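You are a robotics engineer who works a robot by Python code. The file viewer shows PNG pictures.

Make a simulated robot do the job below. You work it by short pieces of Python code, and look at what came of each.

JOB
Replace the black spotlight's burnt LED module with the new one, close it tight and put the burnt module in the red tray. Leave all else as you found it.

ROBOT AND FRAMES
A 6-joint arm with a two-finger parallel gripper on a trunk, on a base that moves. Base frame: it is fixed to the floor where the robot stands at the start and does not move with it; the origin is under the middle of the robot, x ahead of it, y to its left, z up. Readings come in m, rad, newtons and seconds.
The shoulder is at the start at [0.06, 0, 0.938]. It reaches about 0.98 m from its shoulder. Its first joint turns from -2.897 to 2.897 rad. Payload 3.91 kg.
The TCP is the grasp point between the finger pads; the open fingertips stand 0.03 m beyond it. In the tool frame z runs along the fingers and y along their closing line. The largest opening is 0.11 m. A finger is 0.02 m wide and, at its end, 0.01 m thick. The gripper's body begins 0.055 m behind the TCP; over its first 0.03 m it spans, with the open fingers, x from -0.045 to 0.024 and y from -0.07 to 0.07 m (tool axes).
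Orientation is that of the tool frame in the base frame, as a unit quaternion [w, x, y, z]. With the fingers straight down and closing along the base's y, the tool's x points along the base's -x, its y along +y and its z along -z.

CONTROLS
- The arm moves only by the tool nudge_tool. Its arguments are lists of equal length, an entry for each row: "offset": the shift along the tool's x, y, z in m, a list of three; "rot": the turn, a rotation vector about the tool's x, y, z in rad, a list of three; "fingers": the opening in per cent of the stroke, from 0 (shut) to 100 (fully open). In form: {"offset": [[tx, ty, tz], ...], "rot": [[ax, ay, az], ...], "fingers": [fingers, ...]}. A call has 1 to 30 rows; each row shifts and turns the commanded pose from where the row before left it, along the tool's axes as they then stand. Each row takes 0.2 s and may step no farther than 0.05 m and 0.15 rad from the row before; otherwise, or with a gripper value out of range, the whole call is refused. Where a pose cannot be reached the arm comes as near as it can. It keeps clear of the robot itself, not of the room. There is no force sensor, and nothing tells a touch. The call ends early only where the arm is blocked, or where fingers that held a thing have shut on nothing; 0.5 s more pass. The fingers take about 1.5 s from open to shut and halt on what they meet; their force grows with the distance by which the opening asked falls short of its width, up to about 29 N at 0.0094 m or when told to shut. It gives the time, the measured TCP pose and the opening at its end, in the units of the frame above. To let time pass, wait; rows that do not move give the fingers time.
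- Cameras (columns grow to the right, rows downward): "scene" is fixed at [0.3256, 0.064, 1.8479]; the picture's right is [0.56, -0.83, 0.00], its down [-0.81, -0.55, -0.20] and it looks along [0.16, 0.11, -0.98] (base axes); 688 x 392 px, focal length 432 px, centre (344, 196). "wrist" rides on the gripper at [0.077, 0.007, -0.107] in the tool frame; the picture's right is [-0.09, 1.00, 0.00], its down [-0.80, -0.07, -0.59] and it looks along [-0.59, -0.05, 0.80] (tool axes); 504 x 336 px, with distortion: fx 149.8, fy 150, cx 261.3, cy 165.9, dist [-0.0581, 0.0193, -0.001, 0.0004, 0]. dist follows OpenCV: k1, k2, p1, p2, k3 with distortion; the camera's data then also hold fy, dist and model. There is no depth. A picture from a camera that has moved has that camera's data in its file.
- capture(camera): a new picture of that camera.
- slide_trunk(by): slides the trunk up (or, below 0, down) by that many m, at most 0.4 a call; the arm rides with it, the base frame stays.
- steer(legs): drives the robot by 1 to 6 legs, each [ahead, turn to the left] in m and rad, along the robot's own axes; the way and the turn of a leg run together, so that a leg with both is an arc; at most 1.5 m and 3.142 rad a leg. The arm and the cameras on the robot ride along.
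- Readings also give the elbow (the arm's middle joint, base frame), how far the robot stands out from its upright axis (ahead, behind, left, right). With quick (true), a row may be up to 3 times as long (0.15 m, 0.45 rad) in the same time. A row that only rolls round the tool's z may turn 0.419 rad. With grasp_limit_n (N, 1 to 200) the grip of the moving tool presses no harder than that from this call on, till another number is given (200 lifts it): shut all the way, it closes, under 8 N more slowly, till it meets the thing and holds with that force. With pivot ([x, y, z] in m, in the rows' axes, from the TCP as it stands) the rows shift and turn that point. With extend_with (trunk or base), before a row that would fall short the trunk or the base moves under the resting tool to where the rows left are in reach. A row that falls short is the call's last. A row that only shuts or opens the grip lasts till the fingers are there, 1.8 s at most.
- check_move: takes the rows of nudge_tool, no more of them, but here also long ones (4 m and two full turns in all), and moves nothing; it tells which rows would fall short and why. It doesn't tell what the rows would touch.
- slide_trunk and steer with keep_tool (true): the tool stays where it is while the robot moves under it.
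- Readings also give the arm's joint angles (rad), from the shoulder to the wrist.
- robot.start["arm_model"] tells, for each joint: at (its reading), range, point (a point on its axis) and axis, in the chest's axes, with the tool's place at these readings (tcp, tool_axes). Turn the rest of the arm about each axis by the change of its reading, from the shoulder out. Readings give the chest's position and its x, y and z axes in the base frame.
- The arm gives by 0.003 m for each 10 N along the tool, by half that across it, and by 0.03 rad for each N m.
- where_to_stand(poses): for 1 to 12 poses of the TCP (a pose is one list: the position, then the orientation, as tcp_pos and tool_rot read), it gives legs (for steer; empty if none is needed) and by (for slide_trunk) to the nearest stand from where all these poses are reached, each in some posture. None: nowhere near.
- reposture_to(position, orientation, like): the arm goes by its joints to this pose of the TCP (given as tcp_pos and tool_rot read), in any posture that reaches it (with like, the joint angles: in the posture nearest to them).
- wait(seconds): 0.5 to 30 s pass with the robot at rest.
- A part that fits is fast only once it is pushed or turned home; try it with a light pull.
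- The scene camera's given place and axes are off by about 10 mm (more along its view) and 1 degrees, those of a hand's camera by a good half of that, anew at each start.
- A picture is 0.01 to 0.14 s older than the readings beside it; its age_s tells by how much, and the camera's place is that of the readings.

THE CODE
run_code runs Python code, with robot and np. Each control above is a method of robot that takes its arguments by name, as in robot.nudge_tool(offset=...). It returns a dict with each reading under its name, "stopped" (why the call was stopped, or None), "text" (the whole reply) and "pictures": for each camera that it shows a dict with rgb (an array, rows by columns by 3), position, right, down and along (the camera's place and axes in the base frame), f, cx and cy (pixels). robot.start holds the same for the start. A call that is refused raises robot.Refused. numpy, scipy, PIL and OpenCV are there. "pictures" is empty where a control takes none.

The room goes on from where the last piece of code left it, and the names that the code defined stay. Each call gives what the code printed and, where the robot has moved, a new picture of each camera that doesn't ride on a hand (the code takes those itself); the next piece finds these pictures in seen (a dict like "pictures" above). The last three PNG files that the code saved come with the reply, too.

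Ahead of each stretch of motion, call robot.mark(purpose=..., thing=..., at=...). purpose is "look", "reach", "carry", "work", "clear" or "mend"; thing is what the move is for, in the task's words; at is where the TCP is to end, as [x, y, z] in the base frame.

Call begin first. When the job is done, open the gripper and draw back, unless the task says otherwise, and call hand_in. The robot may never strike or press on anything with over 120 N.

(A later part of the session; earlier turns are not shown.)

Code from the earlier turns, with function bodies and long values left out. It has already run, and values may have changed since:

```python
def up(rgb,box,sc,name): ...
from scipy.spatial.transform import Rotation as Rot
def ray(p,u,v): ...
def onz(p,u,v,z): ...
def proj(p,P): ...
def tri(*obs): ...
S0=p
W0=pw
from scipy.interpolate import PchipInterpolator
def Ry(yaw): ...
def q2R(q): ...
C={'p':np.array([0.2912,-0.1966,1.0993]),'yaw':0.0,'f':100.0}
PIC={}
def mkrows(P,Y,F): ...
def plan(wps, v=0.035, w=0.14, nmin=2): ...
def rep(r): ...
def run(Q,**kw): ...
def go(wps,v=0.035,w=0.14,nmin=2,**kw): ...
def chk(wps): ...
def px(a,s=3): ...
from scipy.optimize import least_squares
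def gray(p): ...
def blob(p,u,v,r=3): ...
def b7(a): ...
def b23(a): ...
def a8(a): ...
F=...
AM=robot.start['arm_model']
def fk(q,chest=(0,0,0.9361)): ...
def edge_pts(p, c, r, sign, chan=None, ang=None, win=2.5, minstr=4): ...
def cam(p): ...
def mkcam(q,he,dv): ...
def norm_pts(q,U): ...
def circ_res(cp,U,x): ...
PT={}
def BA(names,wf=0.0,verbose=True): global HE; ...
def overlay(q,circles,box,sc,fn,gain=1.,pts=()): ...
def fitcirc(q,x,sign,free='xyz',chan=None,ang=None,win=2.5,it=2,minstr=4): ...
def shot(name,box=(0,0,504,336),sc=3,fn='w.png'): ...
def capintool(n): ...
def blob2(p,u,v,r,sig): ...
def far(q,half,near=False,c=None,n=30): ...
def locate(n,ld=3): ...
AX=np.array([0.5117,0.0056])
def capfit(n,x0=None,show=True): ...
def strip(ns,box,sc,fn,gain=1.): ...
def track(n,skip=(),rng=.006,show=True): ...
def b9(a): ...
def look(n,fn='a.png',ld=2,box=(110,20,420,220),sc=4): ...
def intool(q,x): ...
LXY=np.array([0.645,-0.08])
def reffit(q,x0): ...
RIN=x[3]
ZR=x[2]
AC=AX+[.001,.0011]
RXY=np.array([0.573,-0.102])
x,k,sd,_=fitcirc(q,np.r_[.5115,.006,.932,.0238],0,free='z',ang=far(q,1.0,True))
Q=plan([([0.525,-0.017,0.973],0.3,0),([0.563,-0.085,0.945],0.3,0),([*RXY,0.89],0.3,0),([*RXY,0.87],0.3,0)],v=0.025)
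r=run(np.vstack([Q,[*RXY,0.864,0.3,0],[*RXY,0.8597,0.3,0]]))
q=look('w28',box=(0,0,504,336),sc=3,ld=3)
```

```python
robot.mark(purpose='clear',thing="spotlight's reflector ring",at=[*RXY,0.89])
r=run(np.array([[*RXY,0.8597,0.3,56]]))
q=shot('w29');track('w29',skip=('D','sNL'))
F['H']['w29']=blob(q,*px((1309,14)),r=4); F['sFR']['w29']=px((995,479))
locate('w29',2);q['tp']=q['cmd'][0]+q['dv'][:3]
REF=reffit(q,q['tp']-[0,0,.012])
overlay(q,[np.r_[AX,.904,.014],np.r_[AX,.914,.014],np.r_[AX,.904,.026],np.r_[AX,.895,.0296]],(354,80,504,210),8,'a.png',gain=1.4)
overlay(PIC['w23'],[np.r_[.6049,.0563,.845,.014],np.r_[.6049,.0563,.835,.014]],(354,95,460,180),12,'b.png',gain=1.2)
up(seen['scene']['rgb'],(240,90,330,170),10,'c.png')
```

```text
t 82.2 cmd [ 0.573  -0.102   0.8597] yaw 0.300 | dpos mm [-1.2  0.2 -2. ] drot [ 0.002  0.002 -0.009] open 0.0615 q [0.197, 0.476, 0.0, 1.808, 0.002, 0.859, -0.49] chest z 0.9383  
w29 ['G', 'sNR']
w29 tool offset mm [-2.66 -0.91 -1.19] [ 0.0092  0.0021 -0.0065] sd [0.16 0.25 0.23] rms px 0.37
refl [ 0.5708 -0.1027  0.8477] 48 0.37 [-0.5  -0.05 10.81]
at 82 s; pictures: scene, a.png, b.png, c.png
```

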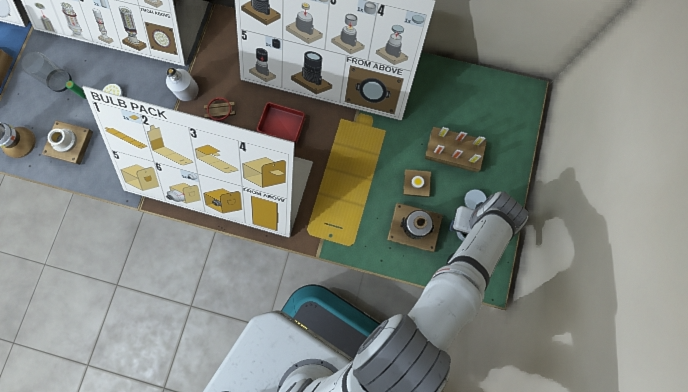

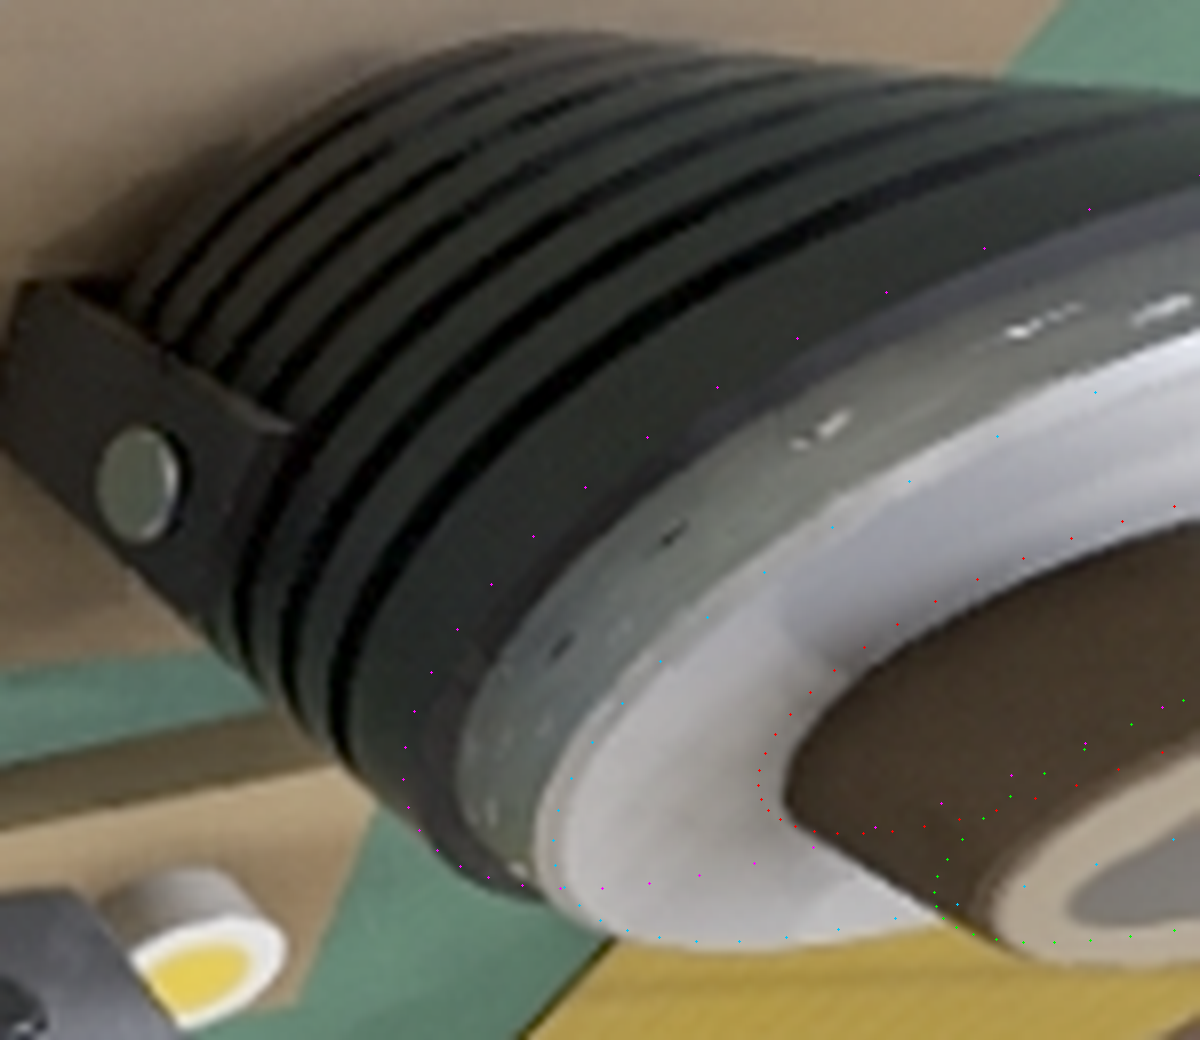

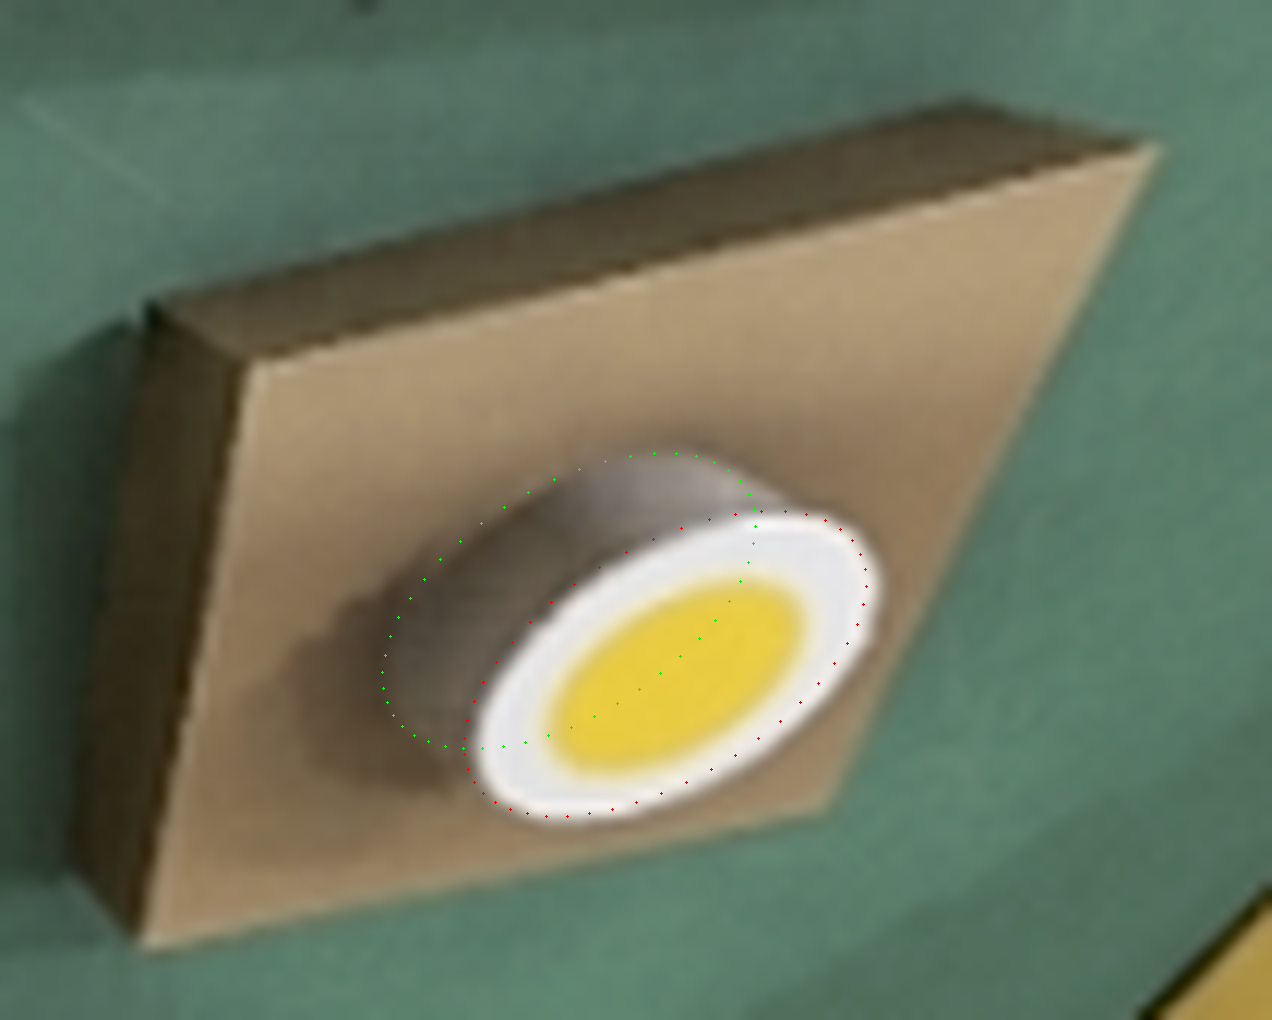

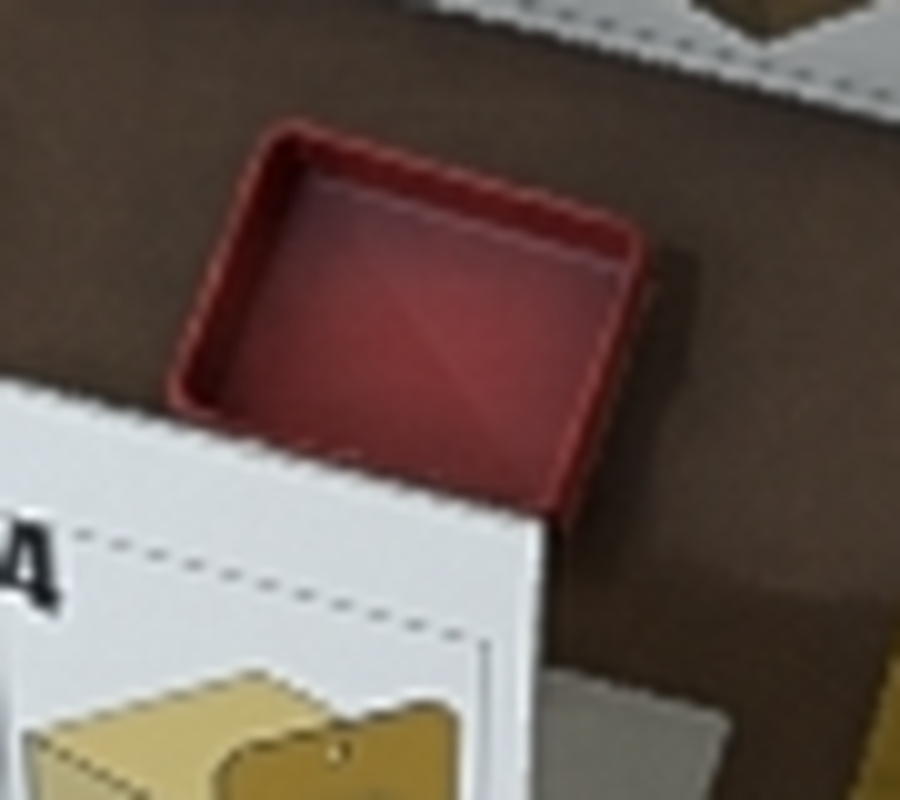

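```python
sf=cam(S0);w13=cam(PIC['w13']);w0=cam(W0);w23=cam(PIC['w23'])
def c10(a): return (240+a[0]/10-.5,90+a[1]/10-.5)
T=[tri((sf,*c10(a)),(w13,*px(b))) for a,b in [((642,236),(47,443)),((562,535),(243,533)),((172,398),(192,587)),((283,122),(2,520))]]
for t in T: print(t)
print('tray centre',np.mean([t[0] for t in T],0),'floor',onz(sf,*c10((432,345)),.824))
def edge3(c1,a1,b1,c2,a2,b2):
    o2,d1=ray(c2,*a2);_,d2=ray(c2,*b2);n=np.cross(d1,d2);out=[]
    for a in(a1,b1):
        o,d=ray(c1,*a);out.append(o+d*((o2-o)@n)/(d@n))
    return out
print('pack edge',edge3(sf,(289.7,236.5),(293.8,141.3),w0,px((1316,297)),px((1512,475))))
pR=onz(sf,289.7,236.5,.822);pL=onz(sf,123.5,190,.822);print('pack bottom',pR,pL,np.linalg.norm(pR-pL))
for z in(1.04,1.06,1.08,1.10): a=onz(sf,293.8,141.3,z);b=onz(sf,82.5,86,z);print(z,a,b,np.linalg.norm(a-b))
print('far edge',edge3(sf,(401.5,119.5),(434.7,0),w23,px((1197,650)),px((1370,1008))))
fR=onz(sf,401.5,119.5,.822);fL=onz(sf,240.5,79.5,.822);print('far bottom',fR,fL)
nn=np.array([(fL-fR)[1],-(fL-fR)[0],0]);nn/=np.linalg.norm(nn);tt=np.array([-nn[1],nn[0],0]);print(nn,np.arctan2(nn[1],nn[0]))
print('foot',onz(sf,*c10((730,715)),.823))
up(seen['scene']['rgb'],(430,170,550,290),8,'a.png')
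```

```text
(array([0.6013, 0.3758, 0.8494]), [0.0012463584498309368, 0.0012463584498310816])
(array([0.5278, 0.3488, 0.8529]), [0.0017390994065533043, 0.0017390994065533516])
(array([0.5043, 0.4489, 0.8466]), [0.00071628994517564, 0.0007162899451755789])
(array([0.5775, 0.4669, 0.8477]), [0.00012354798046897088, 0.00012354798046904856])
tray centre [0.5527 0.4101 0.8491] floor [0.5553 0.4116 0.824 ]
pack edge [array([0.3343, 0.2372, 0.8349]), array([0.4771, 0.2811, 1.096 ])]
pack bottom [0.3344 0.2395 0.822 ] [0.2082 0.6424 0.822 ] 0.422234477592593
1.04 [0.4887 0.298  1.04  ] [0.3554 0.7209 1.04  ] 0.4434113468734843
1.06 [0.4845 0.292  1.06  ] [0.3547 0.7043 1.06  ] 0.432271269109749
1.08 [0.4804 0.286  1.08  ] [0.3539 0.6876 1.08  ] 0.42113119134601384
1.1 [0.4763 0.2799 1.1   ] [0.3531 0.671  1.1   ] 0.4099911135822786
far edge [array([0.7229, 0.1702, 0.8255]), array([0.855 , 0.2127, 1.0983])]
far bottom [0.7243 0.1705 0.822 ] [0.596  0.5708 0.822 ]
[0.9523 0.3051 0.    ] 0.3100522397702477
foot [0.5164 0.2967 0.823 ]
at 82 s; pictures: a.png
```

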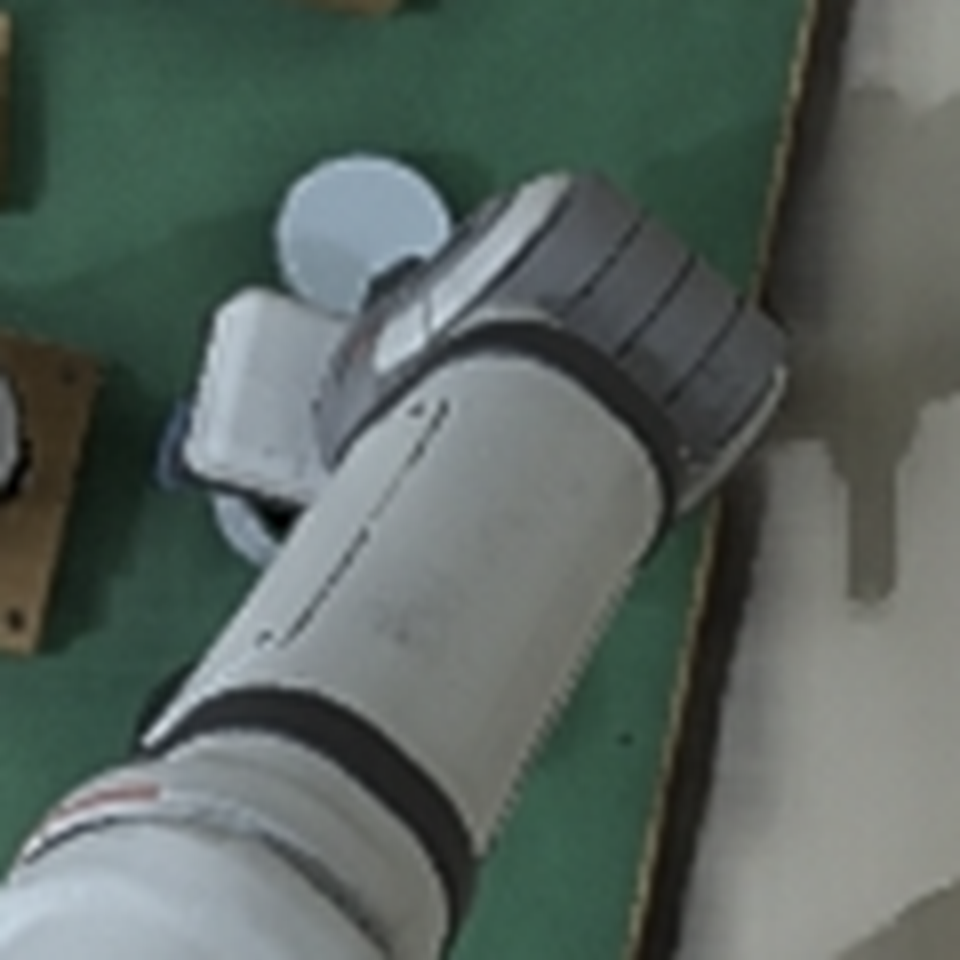

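```python
def frames(q,chest):
    Rm=np.eye(3);t=np.zeros(3);out=[]
    for i in range(7):
        ax=np.array(AM['axis'][i]);pt=np.array(AM['point'][i]); out.append(Rm@pt+t+chest)
        if np.linalg.norm(ax)<.5: continue
        Ri=Rot.from_rotvec(ax/np.linalg.norm(ax)*(q[i]-AM['at'][i])).as_matrix(); t=t+Rm@(pt-Ri@pt); Rm=Rm@Ri
    return out
def ik(P,Rt,chest,q0):
    def f(a):
        p_,R_=fk(np.insert(a,2,0),chest); return np.r_[p_-P,.3*Rot.from_matrix(R_@Rt.T).as_rotvec()]
    s=least_squares(f,np.delete(q0,2)); return np.insert(s.x,2,0),np.abs(s.fun).max()
def sheet(a,b,d,n=30): return np.array([a+(b-a)*u+d*v for u in np.linspace(0,1,43) for v in np.linspace(0,1,n)])
OB={'pack':np.vstack([sheet(pR,pL,np.array([.479,.283,1.095])-pR)]),'far':sheet(fR,fL,np.array([.136,.044,.28]))}
def segd(X,a,b):
    t=np.clip((X-a)@(b-a)/((b-a)@(b-a)),0,1); return np.linalg.norm(X-a-t[:,None]*(b-a),axis=1).min()
def boxd(X,P,Rt,lo,hi):
    L=(X-P)@Rt; return np.linalg.norm(np.maximum(np.maximum(np.array(lo)-L,L-np.array(hi)),0),axis=1).min()
def clear(P,Rt,cz):
    ch=np.array([0,0,cz]);q,e=ik(np.array(P),Rt,ch,np.array([-.5,.6,0,1.5,0,1,0]));fr=frames(q,ch);o={}
    for k,X in OB.items():
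        o[k]=np.round([segd(X,fr[4],fr[5])-.045,segd(X,fr[3],fr[4])-.06,segd(X,fr[1],fr[3])-.07,segd(X,fr[5],fr[6])-.05,boxd(X,P,Rt,(-.045,-.075,-.14),(.03,.075,-.055)),boxd(X,P,Rt,(.03,-.02,-.17),(.115,.035,-.085))],3)
    return q.round(2),round(e,4),o
def Rtl(yaw,a,b=0): return Rot.from_rotvec(a*tt+b*nn).as_matrix()@Ry(yaw)
for cz in(.938,1.06,1.18):
    for a,b in((0,0),(.3,0),(.3,.3),(.15,.45),(.2,.6),(0,.7)):
        Rt=Rtl(.3,a,b); P=np.array([.556,.403,.835])-Rt[:,2]*.03
        print(cz,a,b,*clear(P,Rt,cz))
```

```text
0.938 0 0 [-0.68  0.73  0.    1.33 -0.    1.08  0.38] 0.0 {'pack': array([-0.012,  0.075,  0.173,  0.062,  0.113,  0.024]), 'far': array([0.147, 0.37 , 0.472, 0.111, 0.083, 0.164])}
0.938 0.3 0 [-0.65  0.93  0.    0.98  0.1   1.51  0.33] 0.0 {'pack': array([-0.015,  0.006,  0.099,  0.131,  0.157,  0.068]), 'far': array([0.081, 0.303, 0.4  , 0.064, 0.055, 0.134])}
0.938 0.3 0.3 [-0.55  0.87  0.    1.12  0.37  1.39  0.14] 0.0 {'pack': array([-0.007,  0.019,  0.119,  0.134,  0.153,  0.069]), 'far': array([0.077, 0.307, 0.41 , 0.061, 0.048, 0.131])}
0.938 0.15 0.45 [-0.51  0.77  0.    1.34  0.52  1.15 -0.03] 0.0 {'pack': array([0.003, 0.057, 0.159, 0.103, 0.129, 0.047]), 'far': array([0.105, 0.337, 0.446, 0.081, 0.055, 0.143])}
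0.938 0.2 0.6 [-0.47  0.8   0.    1.33  0.67  1.22 -0.14] 0.0 {'pack': array([0.022, 0.053, 0.15 , 0.124, 0.139, 0.06 ]), 'far': array([0.088, 0.321, 0.431, 0.069, 0.045, 0.133])}
0.938 0 0.7 [-0.45  0.71  0.    1.54  0.87  0.99 -0.39] 0.0 {'pack': array([0.03 , 0.084, 0.185, 0.098, 0.11 , 0.038]), 'far': array([0.122, 0.352, 0.465, 0.093, 0.054, 0.147])}
1.06 0 0 [-0.68  0.89  0.    1.39 -0.    0.86  0.38] 0.0 {'pack': array([0.011, 0.095, 0.187, 0.062, 0.113, 0.024]), 'far': array([0.147, 0.365, 0.472, 0.111, 0.083, 0.164])}
1.06 0.3 0 [-0.65  1.07  0.    1.05  0.1   1.31  0.31] 0.0 {'pack': array([0.022, 0.038, 0.117, 0.131, 0.157, 0.068]), 'far': array([0.081, 0.306, 0.411, 0.064, 0.055, 0.134])}
1.06 0.3 0.3 [-0.55  1.03  0.    1.17  0.39  1.2   0.06] 0.0 {'pack': array([0.026, 0.047, 0.132, 0.134, 0.153, 0.069]), 'far': array([0.077, 0.305, 0.415, 0.061, 0.048, 0.131])}
1.06 0.15 0.45 [-0.51  0.94  0.    1.38  0.58  0.97 -0.15] 0.0 {'pack': array([0.024, 0.074, 0.168, 0.103, 0.129, 0.047]), 'far': array([0.105, 0.329, 0.441, 0.081, 0.055, 0.143])}
1.06 0.2 0.6 [-0.47  0.98  0.    1.35  0.73  1.06 -0.28] 0.0 {'pack': array([0.036, 0.067, 0.156, 0.124, 0.139, 0.06 ]), 'far': array([0.088, 0.312, 0.425, 0.069, 0.045, 0.133])}
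1.06 0 0.7 [-0.45  0.9   0.    1.55  0.99  0.87 -0.6 ] 0.0 {'pack': array([0.035, 0.089, 0.186, 0.098, 0.11 , 0.038]), 'far': array([0.122, 0.336, 0.449, 0.093, 0.054, 0.147])}
1.18 0 0 [-0.68  1.1   0.    1.35 -0.    0.7   0.38] 0.0 {'pack': array([0.026, 0.113, 0.202, 0.062, 0.113, 0.024]), 'far': array([0.147, 0.354, 0.461, 0.111, 0.083, 0.164])}
1.18 0.3 0 [-0.65  1.27  0.    0.98  0.11  1.18  0.29] 0.0 {'pack': array([0.045, 0.063, 0.134, 0.131, 0.157, 0.068]), 'far': array([0.081, 0.302, 0.41 , 0.064, 0.055, 0.134])}
1.18 0.3 0.3 [-0.55  1.23  0.    1.1   0.41  1.08  0.01] 0.0 {'pack': array([0.047, 0.07 , 0.147, 0.134, 0.153, 0.069]), 'far': array([0.077, 0.298, 0.41 , 0.061, 0.048, 0.131])}
1.18 0.15 0.45 [-0.52  1.15  0.    1.31  0.65  0.85 -0.26] 0.0 {'pack': array([0.041, 0.091, 0.179, 0.103, 0.129, 0.047]), 'far': array([0.105, 0.317, 0.429, 0.081, 0.055, 0.143])}
1.18 0.2 0.6 [-0.47  1.2   0.    1.27  0.79  0.97 -0.39] 0.0 {'pack': array([0.05 , 0.082, 0.165, 0.124, 0.139, 0.06 ]), 'far': array([0.088, 0.3  , 0.412, 0.069, 0.045, 0.133])}
1.18 0 0.7 [-0.45  1.14  0.    1.47  1.11  0.79 -0.77] 0.0 {'pack': array([0.043, 0.098, 0.191, 0.098, 0.11 , 0.038]), 'far': array([0.122, 0.319, 0.429, 0.093, 0.054, 0.147])}
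at 82 s; pictures: none, as the robot has not moved
```

```python
def trunk(by):
    z0=C['r']['chest position'][2]; r=robot.slide_trunk(by=by); C['p']=C['p']+[0,0,by]; C['r']=r; rep(r); print('chest moved',r['chest position'][2]-z0,r['trunk travel left (down, up)']); return r
robot.mark(purpose='reach',thing="burnt LED module",at=[*AX,0.937])
r=trunk(0.11)
r=go([([*AC,0.965],0.3,40)],v=0.025)
q=look('w30','a.png',box=(200,70,320,180),sc=8)
x,k,sd,_=fitcirc(q,np.r_[AX,.9155,.014],0,ang=far(q,1.5),free='xy');print(x,k,sd)
x2,k,sd,_=fitcirc(q,np.r_[AX,.905,.014],1,ang=far(q,1.2,True),free='z');print(x2,k,sd)
overlay(q,[x,x2],(225,95,295,165),12,'b.png')
```

```text
t 84.2 cmd [ 0.573  -0.102   0.9697] yaw 0.300 | dpos mm [-1.3 -1.1 -3.9] drot [ 0.002  0.002 -0.009] open 0.0615 q [0.199, 0.476, 0.0, 1.805, 0.002, 0.86, -0.49] chest z 1.048  
chest moved 0.10970000000000002 [-0.473, 0.137]
t 85.8 cmd [0.5127 0.0067 0.965 ] yaw 0.300 | dpos mm [-2.4  2.  -1.7] drot [-0.004 -0.003 -0.009] open 0.0455 q [-0.019, 0.34, 0.0, 2.046, -0.005, 0.752, -0.269] chest z 1.048  
w30 ['A', 'B', 'C', 'D', 'F', 'G', 'sNL', 'H']
w30 tool offset mm [-2.59  0.1  -1.21] [-0.0032  0.0007 -0.0079] sd [0.44 0.34 0.36] rms px 0.05
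tool [0.5101 0.0068 0.9638]
[0.5108 0.0058 0.9155 0.014 ] 25 0.76
[0.5117 0.0056 0.9051 0.014 ] 30 0.16
at 86 s; pictures: scene, a.png, b.png
```

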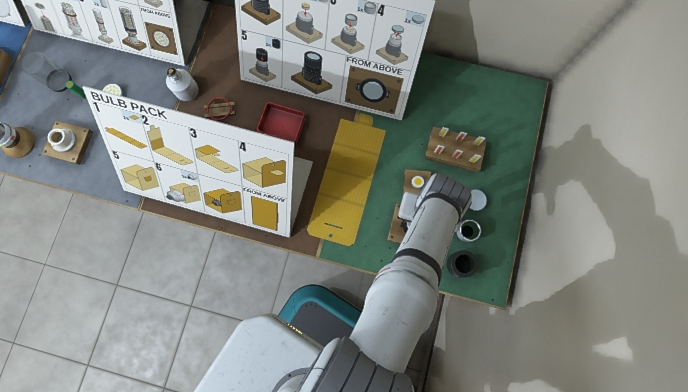

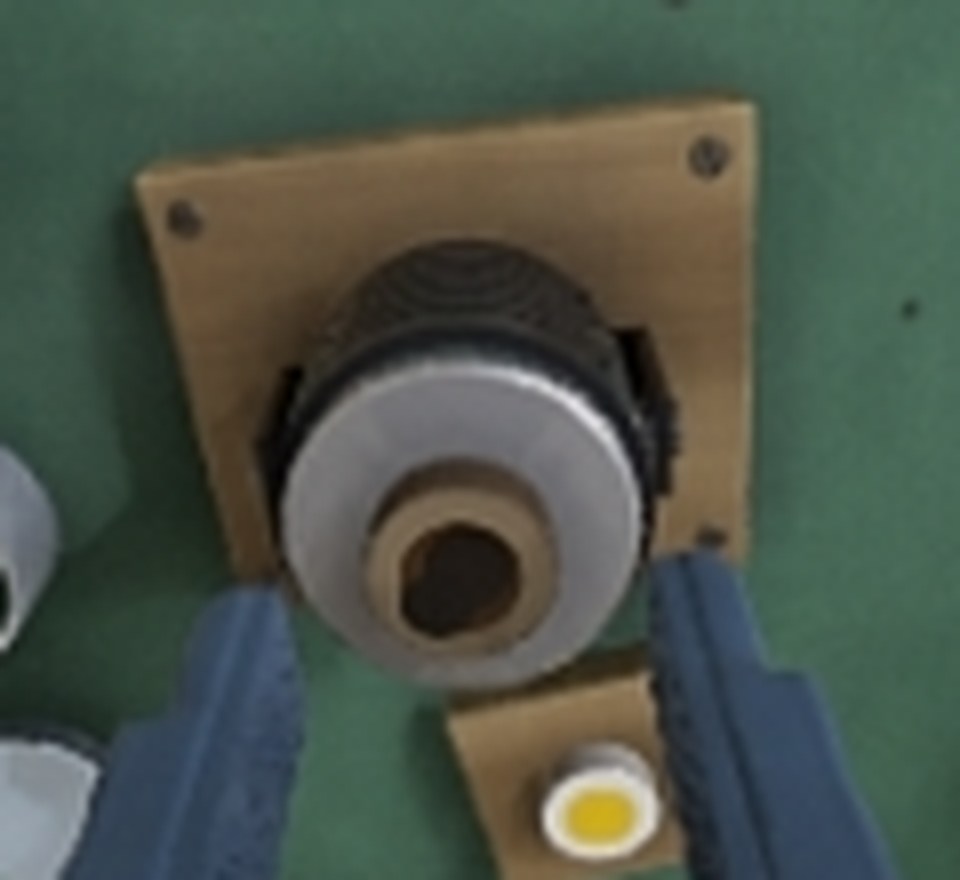

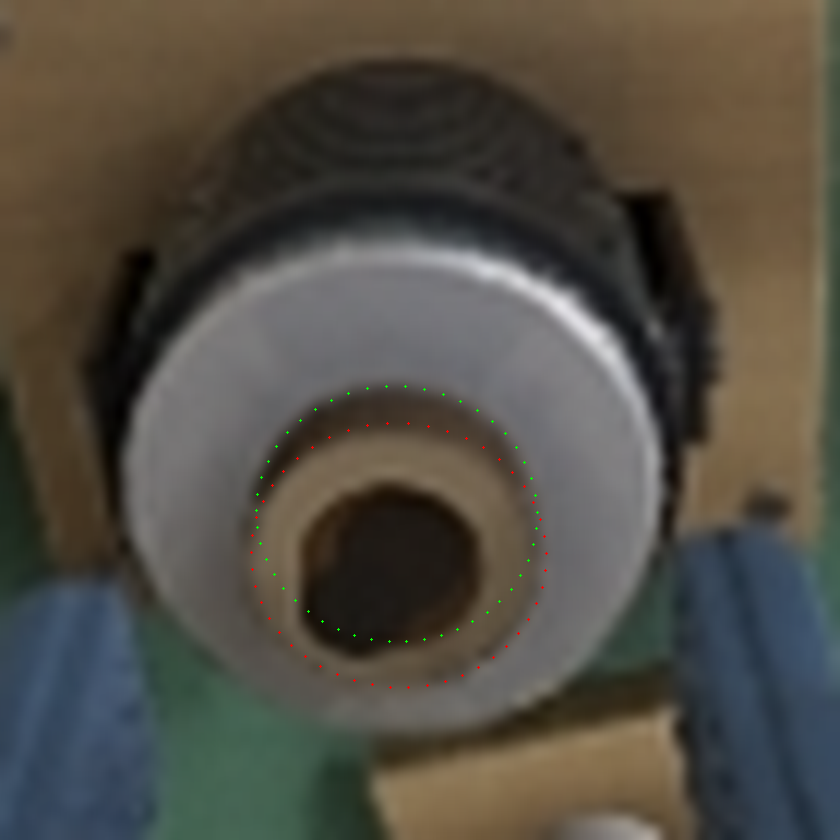

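```python
AC=AX+[.0023,.0003]
Q=plan([([*AC,0.9385],0.3,36)],v=0.010)
r=run(np.vstack([Q,[*AC,0.9385,0.3,0]]),grasp_limit_n=200)
q=look('w31','a.png',box=(200,80,320,190),sc=8)
robot.mark(purpose='work',thing="burnt LED module (pull out)",at=[*AX,0.96])
r=go([([*AC,0.943],0.3,0)],v=0.002)
q=look('w32','b.png',box=(200,80,320,190),sc=8,ld=5)
```

```text
t 87.6 cmd [0.514  0.0059 0.9385] yaw 0.300 | dpos mm [-1.6 -0.6 -2.8] drot [-0.002 -0.    -0.009] open 0.0263 q [-0.014, 0.391, 0.0, 2.059, -0.003, 0.689, -0.274] chest z 1.048  
w31 ['A', 'B', 'C', 'D', 'F', 'G', 'sNL', 'sFL', 'sNR', 'H']
w31 tool offset mm [-2.1  -0.36 -1.45] [-0.0025  0.0022 -0.0084] sd [0.29 0.2  0.24] rms px 0.06
tool [0.5119 0.0055 0.9371]
t 88.8 cmd [0.514  0.0059 0.943 ] yaw 0.300 | dpos mm [-0.9 -0.1 -3. ] drot [-0.002 -0.    -0.009] open 0.0263 q [-0.016, 0.387, 0.0, 2.058, -0.005, 0.696, -0.272] chest z 1.048  
w32 ['A', 'B', 'C', 'D', 'F', 'sNL', 'H']
w32 tool offset mm [-2.58 -0.52 -3.65] [-0.0024 -0.0005 -0.0081] sd [0.53 0.28 0.41] rms px 0.04
tool [0.5114 0.0054 0.9393]
at 89 s; pictures: scene, a.png, b.png
```

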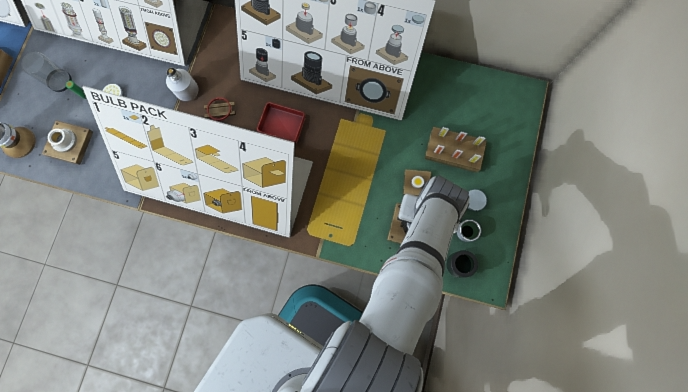

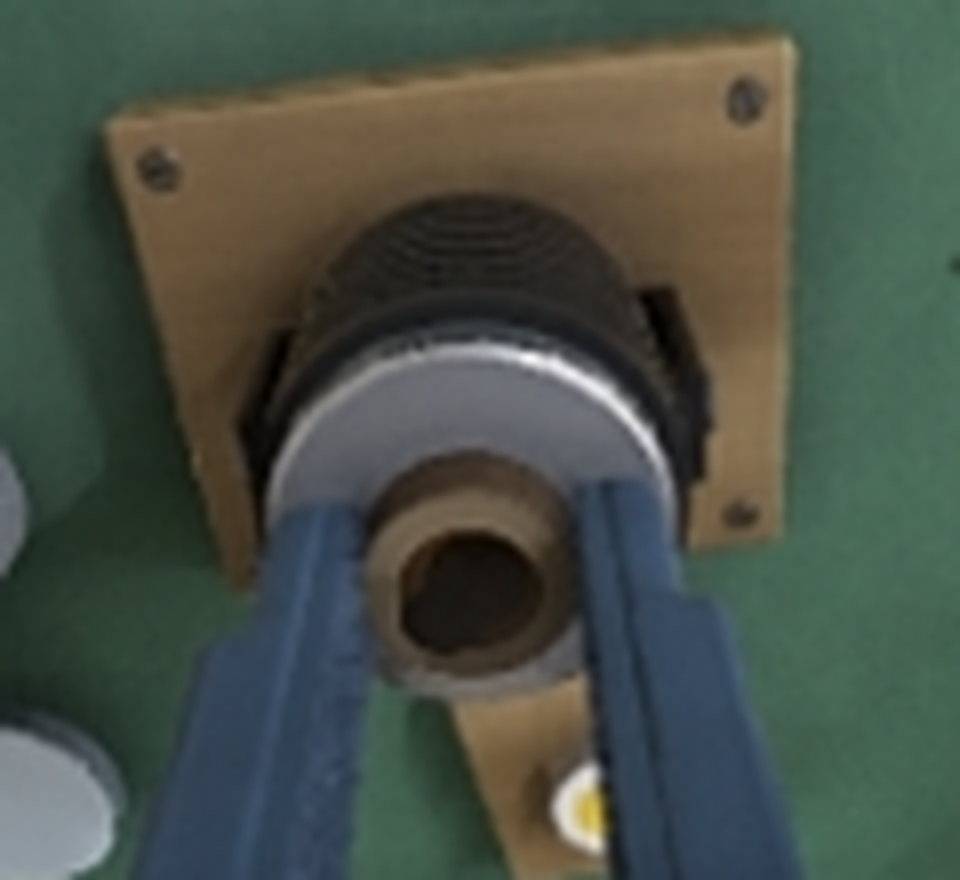

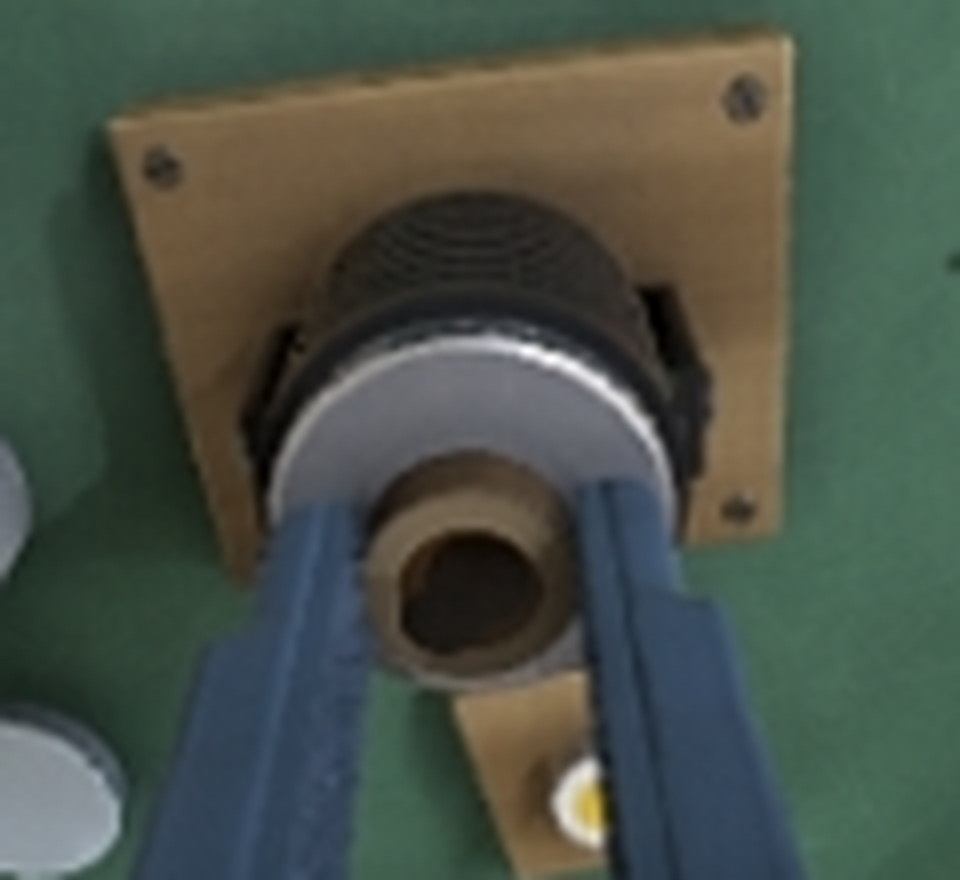

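```python
r=go([([*AC,0.960],0.3,0)],v=0.003)
q=look('w33','b.png',box=(200,80,320,190),sc=8,ld=3)
```

```text
t 90.7 cmd [0.514  0.0059 0.96  ] yaw 0.300 | dpos mm [ 0.3  1.1 -1.8] drot [-0.002 -0.002 -0.009] open 0.0263 q [-0.016, 0.354, 0.0, 2.042, -0.005, 0.744, -0.271] chest z 1.048  
w33 ['A', 'B', 'C', 'D', 'F', 'G', 'sNL', 'sFL', 'sNR', 'H']
w33 tool offset mm [-1.86 -0.12 -1.26] [-0.003   0.0006 -0.0082] sd [0.39 0.24 0.27] rms px 0.06
tool [0.5121 0.0058 0.9587]
at 91 s; pictures: scene, b.png
```

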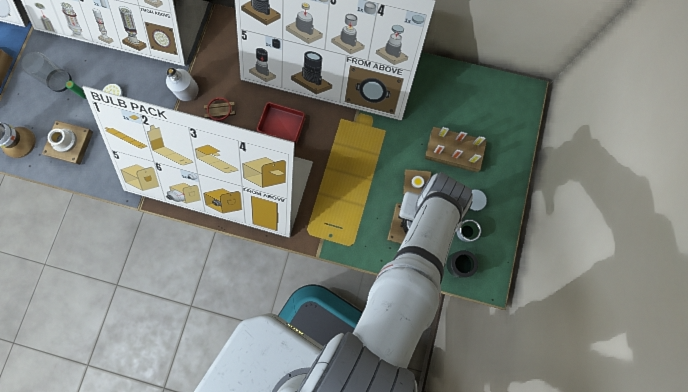

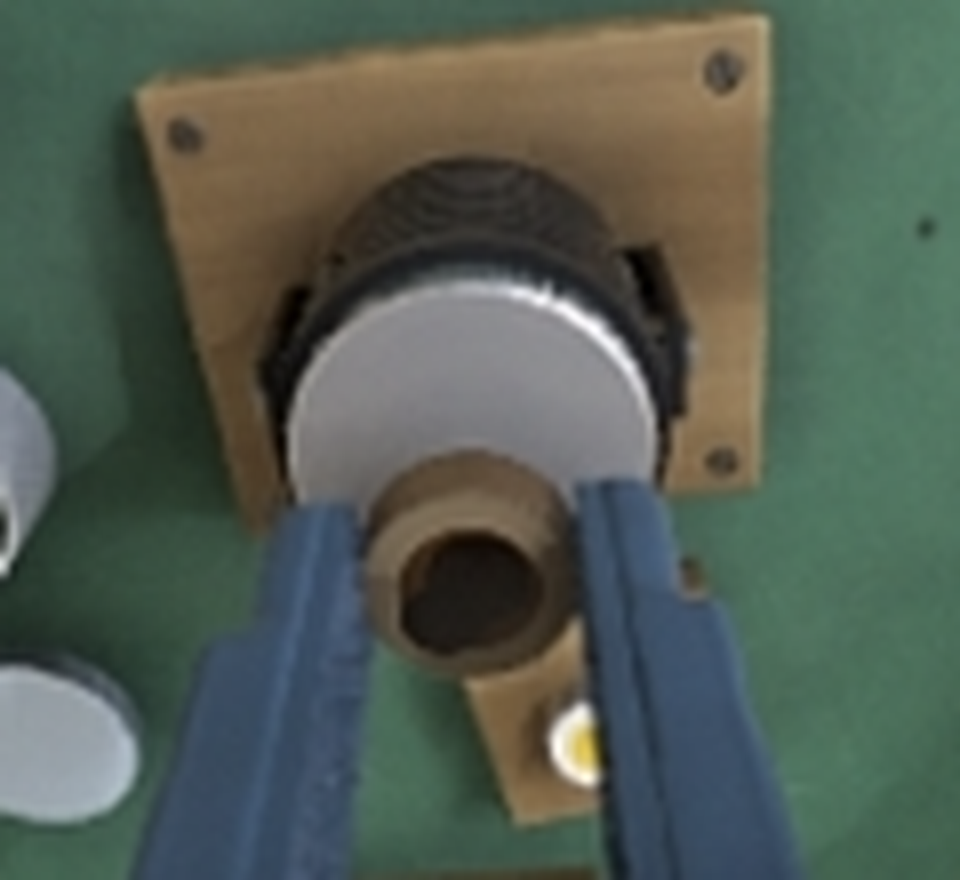

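```python
robot.mark(purpose='carry',thing="burnt LED module to the red tray",at=[0.565,0.405,0.865])
r=trunk(0.13)
q=look('w34','a.png',box=(0,0,504,336),sc=3,ld=3)
up(q['rgb'],(230,55,300,125),12,'b.png')
```

```text
t 92.9 cmd [0.514  0.0059 1.09  ] yaw 0.300 | dpos mm [-1.1  0.9 -2.2] drot [-0.002 -0.002 -0.009] open 0.0263 q [-0.016, 0.354, 0.0, 2.044, -0.005, 0.742, -0.272] chest z 1.1778  
chest moved 0.12979999999999992 [-0.603, 0.007]
w34 ['A', 'B', 'C', 'D', 'F', 'G', 'sNL', 'H']
w34 tool offset mm [-1.66 -0.45 -1.93] [-0.0011  0.002  -0.0078] sd [1.06 0.89 0.6 ] rms px 0.07
tool [0.5123 0.0055 1.0881]
at 93 s; pictures: scene, a.png, b.png
```

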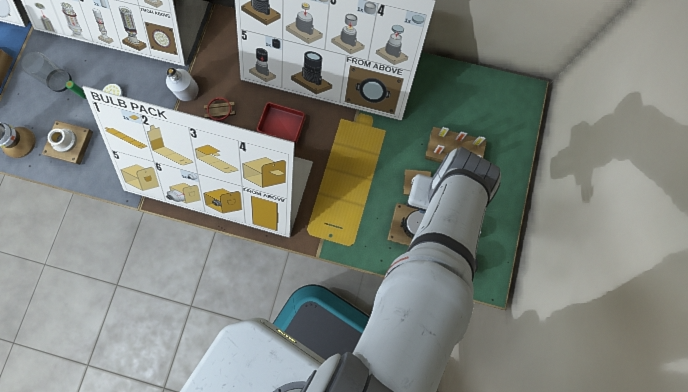

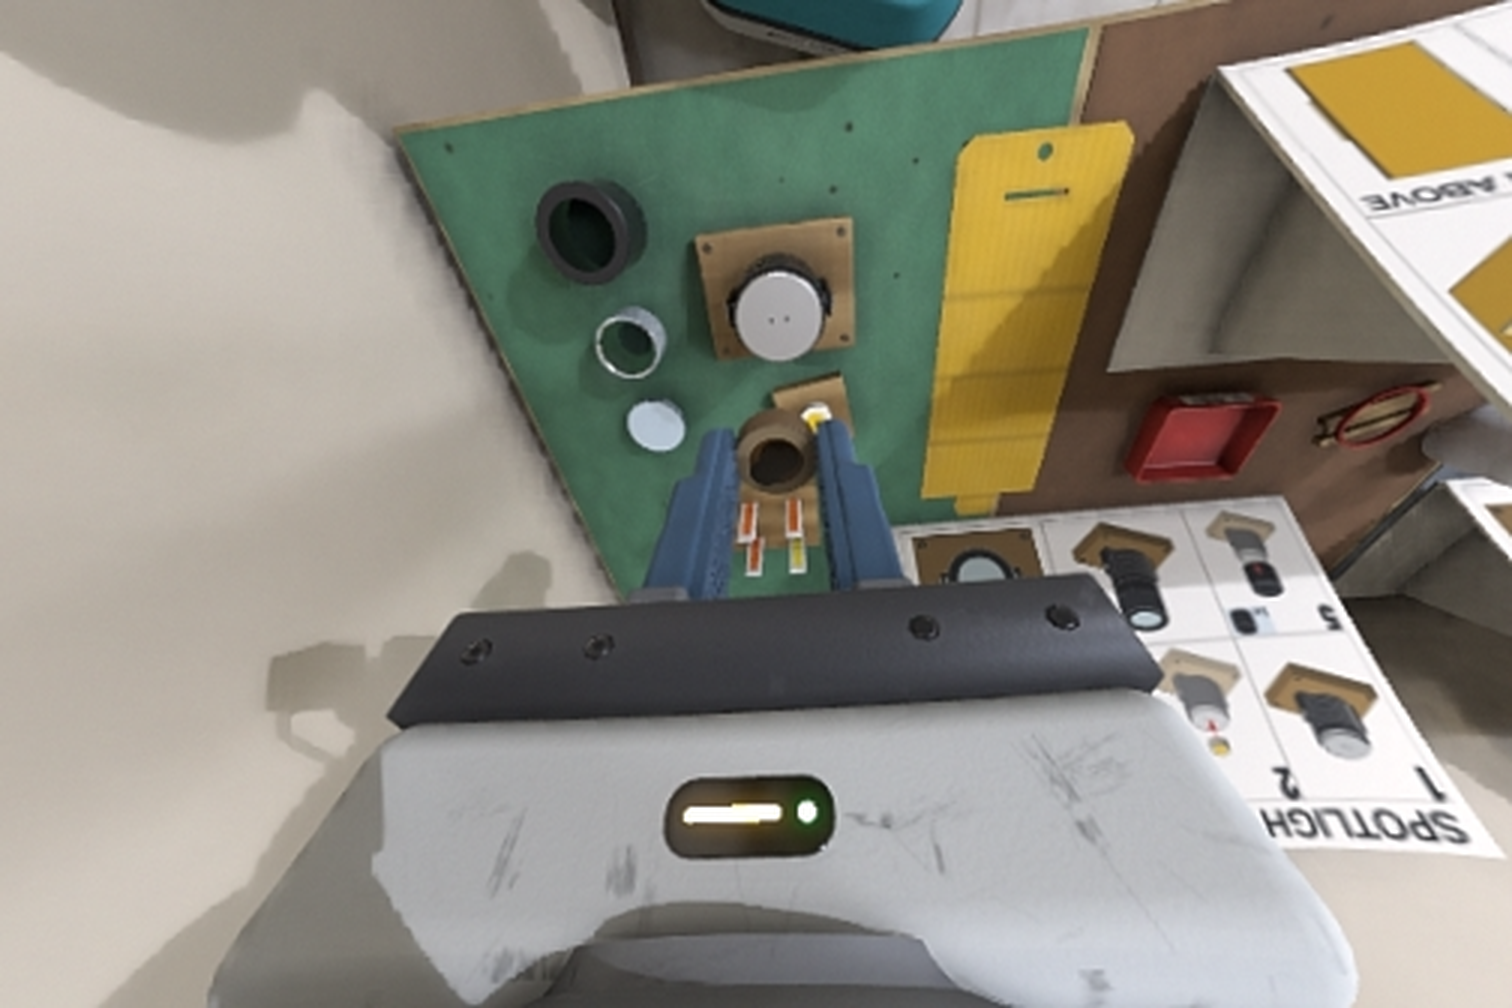

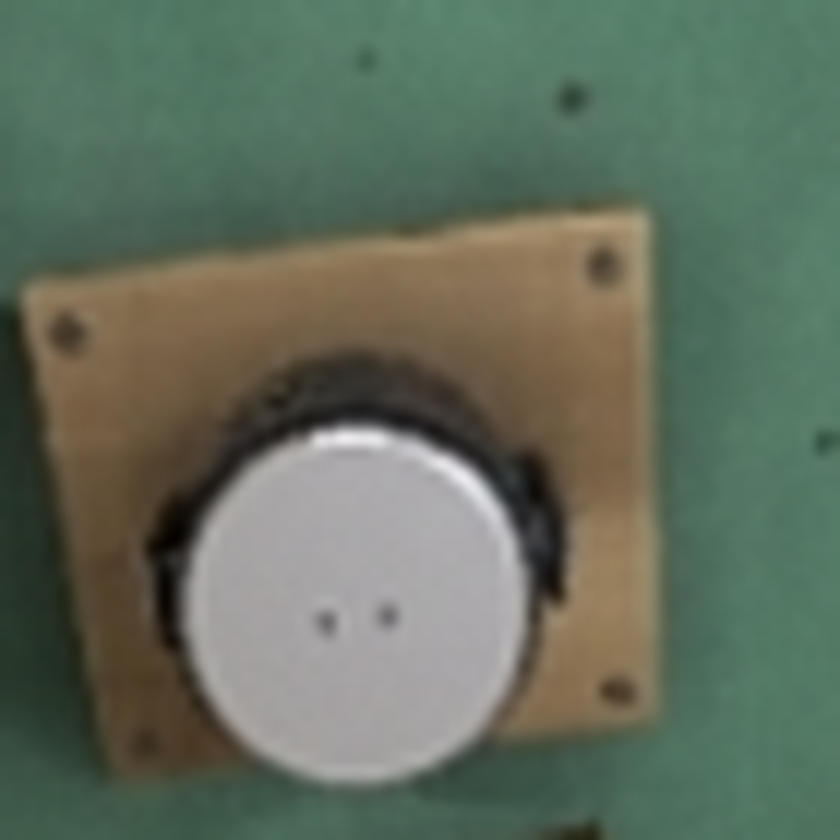

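```python
q=PIC['w34']
h=[onz(cam(q),*blob(q,230+a/12-.5,55+b/12-.5,r=2),.905) for a,b in((326,623),(388,616))];print(h,np.mean(h,0),np.linalg.norm(h[1]-h[0]),np.arctan2(*(h[1]-h[0])[1::-1])-np.pi/2)
print('base dir',np.arctan2(*((PT['sNL']+PT['sFL']-PT['sNR']-PT['sFR']))[1::-1])-np.pi/2)
print('tray rim',[onz(cam(q),*px(a),.849) for a in((1168,408),(1282,400),(1236,477),(1138,483))])
from scipy.spatial.transform import Slerp
C['lean']=0.0
def planL(wps,v=.035,w=.12):
    X=np.array([np.r_[C['p'],C['yaw'],C['lean'],C['f']]]+[np.r_[a,b,c,d] for a,b,c,d in wps]);D=np.diff(X,axis=0)
    d=np.maximum(np.maximum(np.linalg.norm(D[:,:3],axis=1)/v,np.hypot(D[:,3],D[:,4])/w),1e-3);t=np.r_[0,np.cumsum(d)];f=PchipInterpolator(t,X);n=int(np.ceil(t[-1]))+1
    while True:
        sp=np.ones(n)
        if n>=3: sp[0]=sp[-1]=.5
        Q=f(np.cumsum(sp)/sp.sum()*t[-1]);D=np.diff(np.vstack([X[0],Q]),axis=0)
        if np.linalg.norm(D[:,:3],axis=1).max()<.049 and np.hypot(D[:,3],D[:,4]).max()<.148: return Q
        n+=1
def rowsL(Q):
    pp=C['p'];Rp=Rtl(C['yaw'],C['lean']);off=[];rot=[]
    for a in Q:
        Rn=Rtl(a[3],a[4]);off.append((Rp.T@(a[:3]-pp)).tolist());rot.append(Rot.from_matrix(Rp.T@Rn).as_rotvec().tolist());pp=a[:3];Rp=Rn
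    return dict(offset=off,rot=rot,fingers=[float(np.clip(a[5],0,100)) for a in Q])
def runL(Q,**kw):
    r=robot.nudge_tool(**rowsL(Q),**kw);C.update(p=Q[-1,:3].copy(),yaw=float(Q[-1,3]),lean=float(Q[-1,4]),f=float(Q[-1,5]));C['r']=r;rep(r);return r
QT=planL([([0.605,0.14,1.02],.3,.18,0),([0.595,0.31,0.945],.3,.3,0),([0.566,0.405,0.905],.3,.3,0)])
for a in QT: print(a[:3],*clear(a[:3],Rtl(a[3],a[4]),1.178))
print(robot.check_move(**rowsL(QT))['text'])
```

```text
[array([0.5127, 0.0008, 0.905 ]), array([0.5097, 0.01  , 0.905 ])] [0.5112 0.0054 0.905 ] 0.009586904164303911 0.31560919294612333
base dir 0.313686120026861
tray rim [array([0.5272, 0.3502, 0.849 ]), array([0.4999, 0.444 , 0.849 ]), array([0.5764, 0.4703, 0.849 ]), array([0.6024, 0.3776, 0.849 ])]
[0.5272 0.0175 1.0834] [-0.04  0.4   0.    1.99 -0.01  0.77 -0.25] 0.0 {'pack': array([0.287, 0.419, 0.417, 0.246, 0.198, 0.252]), 'far': array([0.381, 0.595, 0.7  , 0.346, 0.311, 0.395])}
[0.5524 0.0415 1.0702] [-0.09  0.49  0.    1.88 -0.02  0.83 -0.2 ] 0.0 {'pack': array([0.265, 0.39 , 0.412, 0.225, 0.18 , 0.227]), 'far': array([0.338, 0.557, 0.668, 0.305, 0.274, 0.357])}
[0.5744 0.0664 1.0569] [-0.14  0.57  0.    1.78 -0.02  0.88 -0.15] 0.0 {'pack': array([0.246, 0.36 , 0.395, 0.207, 0.161, 0.206]), 'far': array([0.297, 0.522, 0.633, 0.267, 0.24 , 0.322])}
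[0.5917 0.0923 1.0436] [-0.18  0.65  0.    1.68 -0.02  0.94 -0.11] 0.0 {'pack': array([0.23 , 0.332, 0.377, 0.191, 0.143, 0.185]), 'far': array([0.261, 0.489, 0.601, 0.232, 0.21 , 0.291])}
[0.6023 0.1191 1.0302] [-0.22  0.71  0.    1.6  -0.02  0.98 -0.07] 0.0 {'pack': array([0.213, 0.306, 0.357, 0.174, 0.128, 0.161]), 'far': array([0.231, 0.462, 0.575, 0.204, 0.186, 0.267])}
[0.605  0.1467 1.0168] [-0.27  0.76  0.    1.55 -0.01  1.01 -0.03] 0.0 {'pack': array([0.194, 0.281, 0.339, 0.155, 0.112, 0.134]), 'far': array([0.209, 0.441, 0.554, 0.184, 0.168, 0.249])}
[0.6044 0.1759 1.0032] [-0.31  0.82  0.    1.5   0.    1.05  0.01] 0.0 {'pack': array([0.174, 0.256, 0.32 , 0.136, 0.099, 0.105]), 'far': array([0.19 , 0.421, 0.534, 0.167, 0.152, 0.233])}
[0.6032 0.2066 0.9895] [-0.36  0.87  0.    1.43  0.01  1.08  0.05] 0.0 {'pack': array([0.155, 0.231, 0.298, 0.121, 0.095, 0.075]), 'far': array([0.17 , 0.401, 0.514, 0.15 , 0.137, 0.217])}
[0.6013 0.238  0.9758] [-0.41  0.93  0.    1.36  0.03  1.12  0.09] 0.0 {'pack': array([0.138, 0.205, 0.274, 0.111, 0.102, 0.047]), 'far': array([0.152, 0.382, 0.495, 0.133, 0.122, 0.202])}
[0.5989 0.2696 0.9623] [-0.45  0.98  0.    1.29  0.04  1.16  0.13] 0.0 {'pack': array([0.123, 0.18 , 0.249, 0.107, 0.114, 0.032]), 'far': array([0.136, 0.365, 0.477, 0.118, 0.108, 0.188])}
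[0.596  0.3006 0.949 ] [-0.49  1.04  0.    1.22  0.06  1.18  0.16] 0.0 {'pack': array([0.11 , 0.156, 0.225, 0.109, 0.125, 0.04 ]), 'far': array([0.122, 0.35 , 0.462, 0.104, 0.096, 0.175])}
[0.5915 0.3308 0.9361] [-0.54  1.08  0.    1.16  0.07  1.2   0.2 ] 0.0 {'pack': array([0.099, 0.136, 0.203, 0.114, 0.133, 0.048]), 'far': array([0.111, 0.338, 0.449, 0.094, 0.085, 0.165])}
[0.5829 0.3606 0.9235] [-0.58  1.13  0.    1.1   0.08  1.2   0.24] 0.0 {'pack': array([0.089, 0.119, 0.185, 0.118, 0.137, 0.053]), 'far': array([0.105, 0.33 , 0.44 , 0.088, 0.079, 0.158])}
[0.5719 0.3903 0.9111] [-0.62  1.17  0.    1.05  0.1   1.21  0.28] 0.0 {'pack': array([0.077, 0.104, 0.169, 0.12 , 0.139, 0.055]), 'far': array([0.1  , 0.324, 0.432, 0.083, 0.074, 0.154])}
[0.566 0.405 0.905] [-0.64  1.19  0.    1.02  0.1   1.22  0.29] 0.0 {'pack': array([0.071, 0.096, 0.161, 0.12 , 0.14 , 0.055]), 'far': array([0.098, 0.322, 0.429, 0.081, 0.073, 0.152])}
every row is in reach
at 93 s; pictures: scene
```

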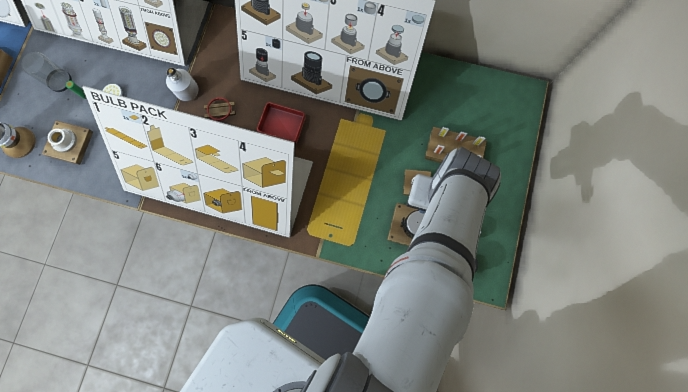

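```python
QT=planL([([0.618,0.14,1.015],.3,.2,0),([0.608,0.31,0.94],.3,.3,0),([0.565,0.405,0.905],.3,.3,0)])
cl=[clear(a[:3],Rtl(a[3],a[4]),1.178)[2] for a in QT];print(np.min([c['pack'] for c in cl],0),np.min([c['far'] for c in cl],0))
r=runL(QT)
q=shot('w35',fn='a.png');q['fit']=mkcam(q,HE,np.r_[-.0017,-.0004,-.0019,.3*tt])
overlay(q,[[.554,.406,.824,.014]],(0,0,504,336),3,'a.png',pts=[[0.5272,0.3502,0.849],[0.4999,0.444,0.849],[0.5764,0.4703,0.849],[0.6024,0.3776,0.849]])
```

```text
[0.071 0.097 0.162 0.119 0.11  0.046] [0.096 0.322 0.43  0.08  0.071 0.15 ]
t 96.4 cmd [0.565 0.405 0.905] yaw 0.300 | dpos mm [ 1.7 -0.2 -1.4] drot [-0.09   0.287 -0.006] open 0.0263 q [-0.642, 1.194, 0.0, 1.021, 0.106, 1.213, 0.297] chest z 1.1778
at 96 s; pictures: scene, a.png
```

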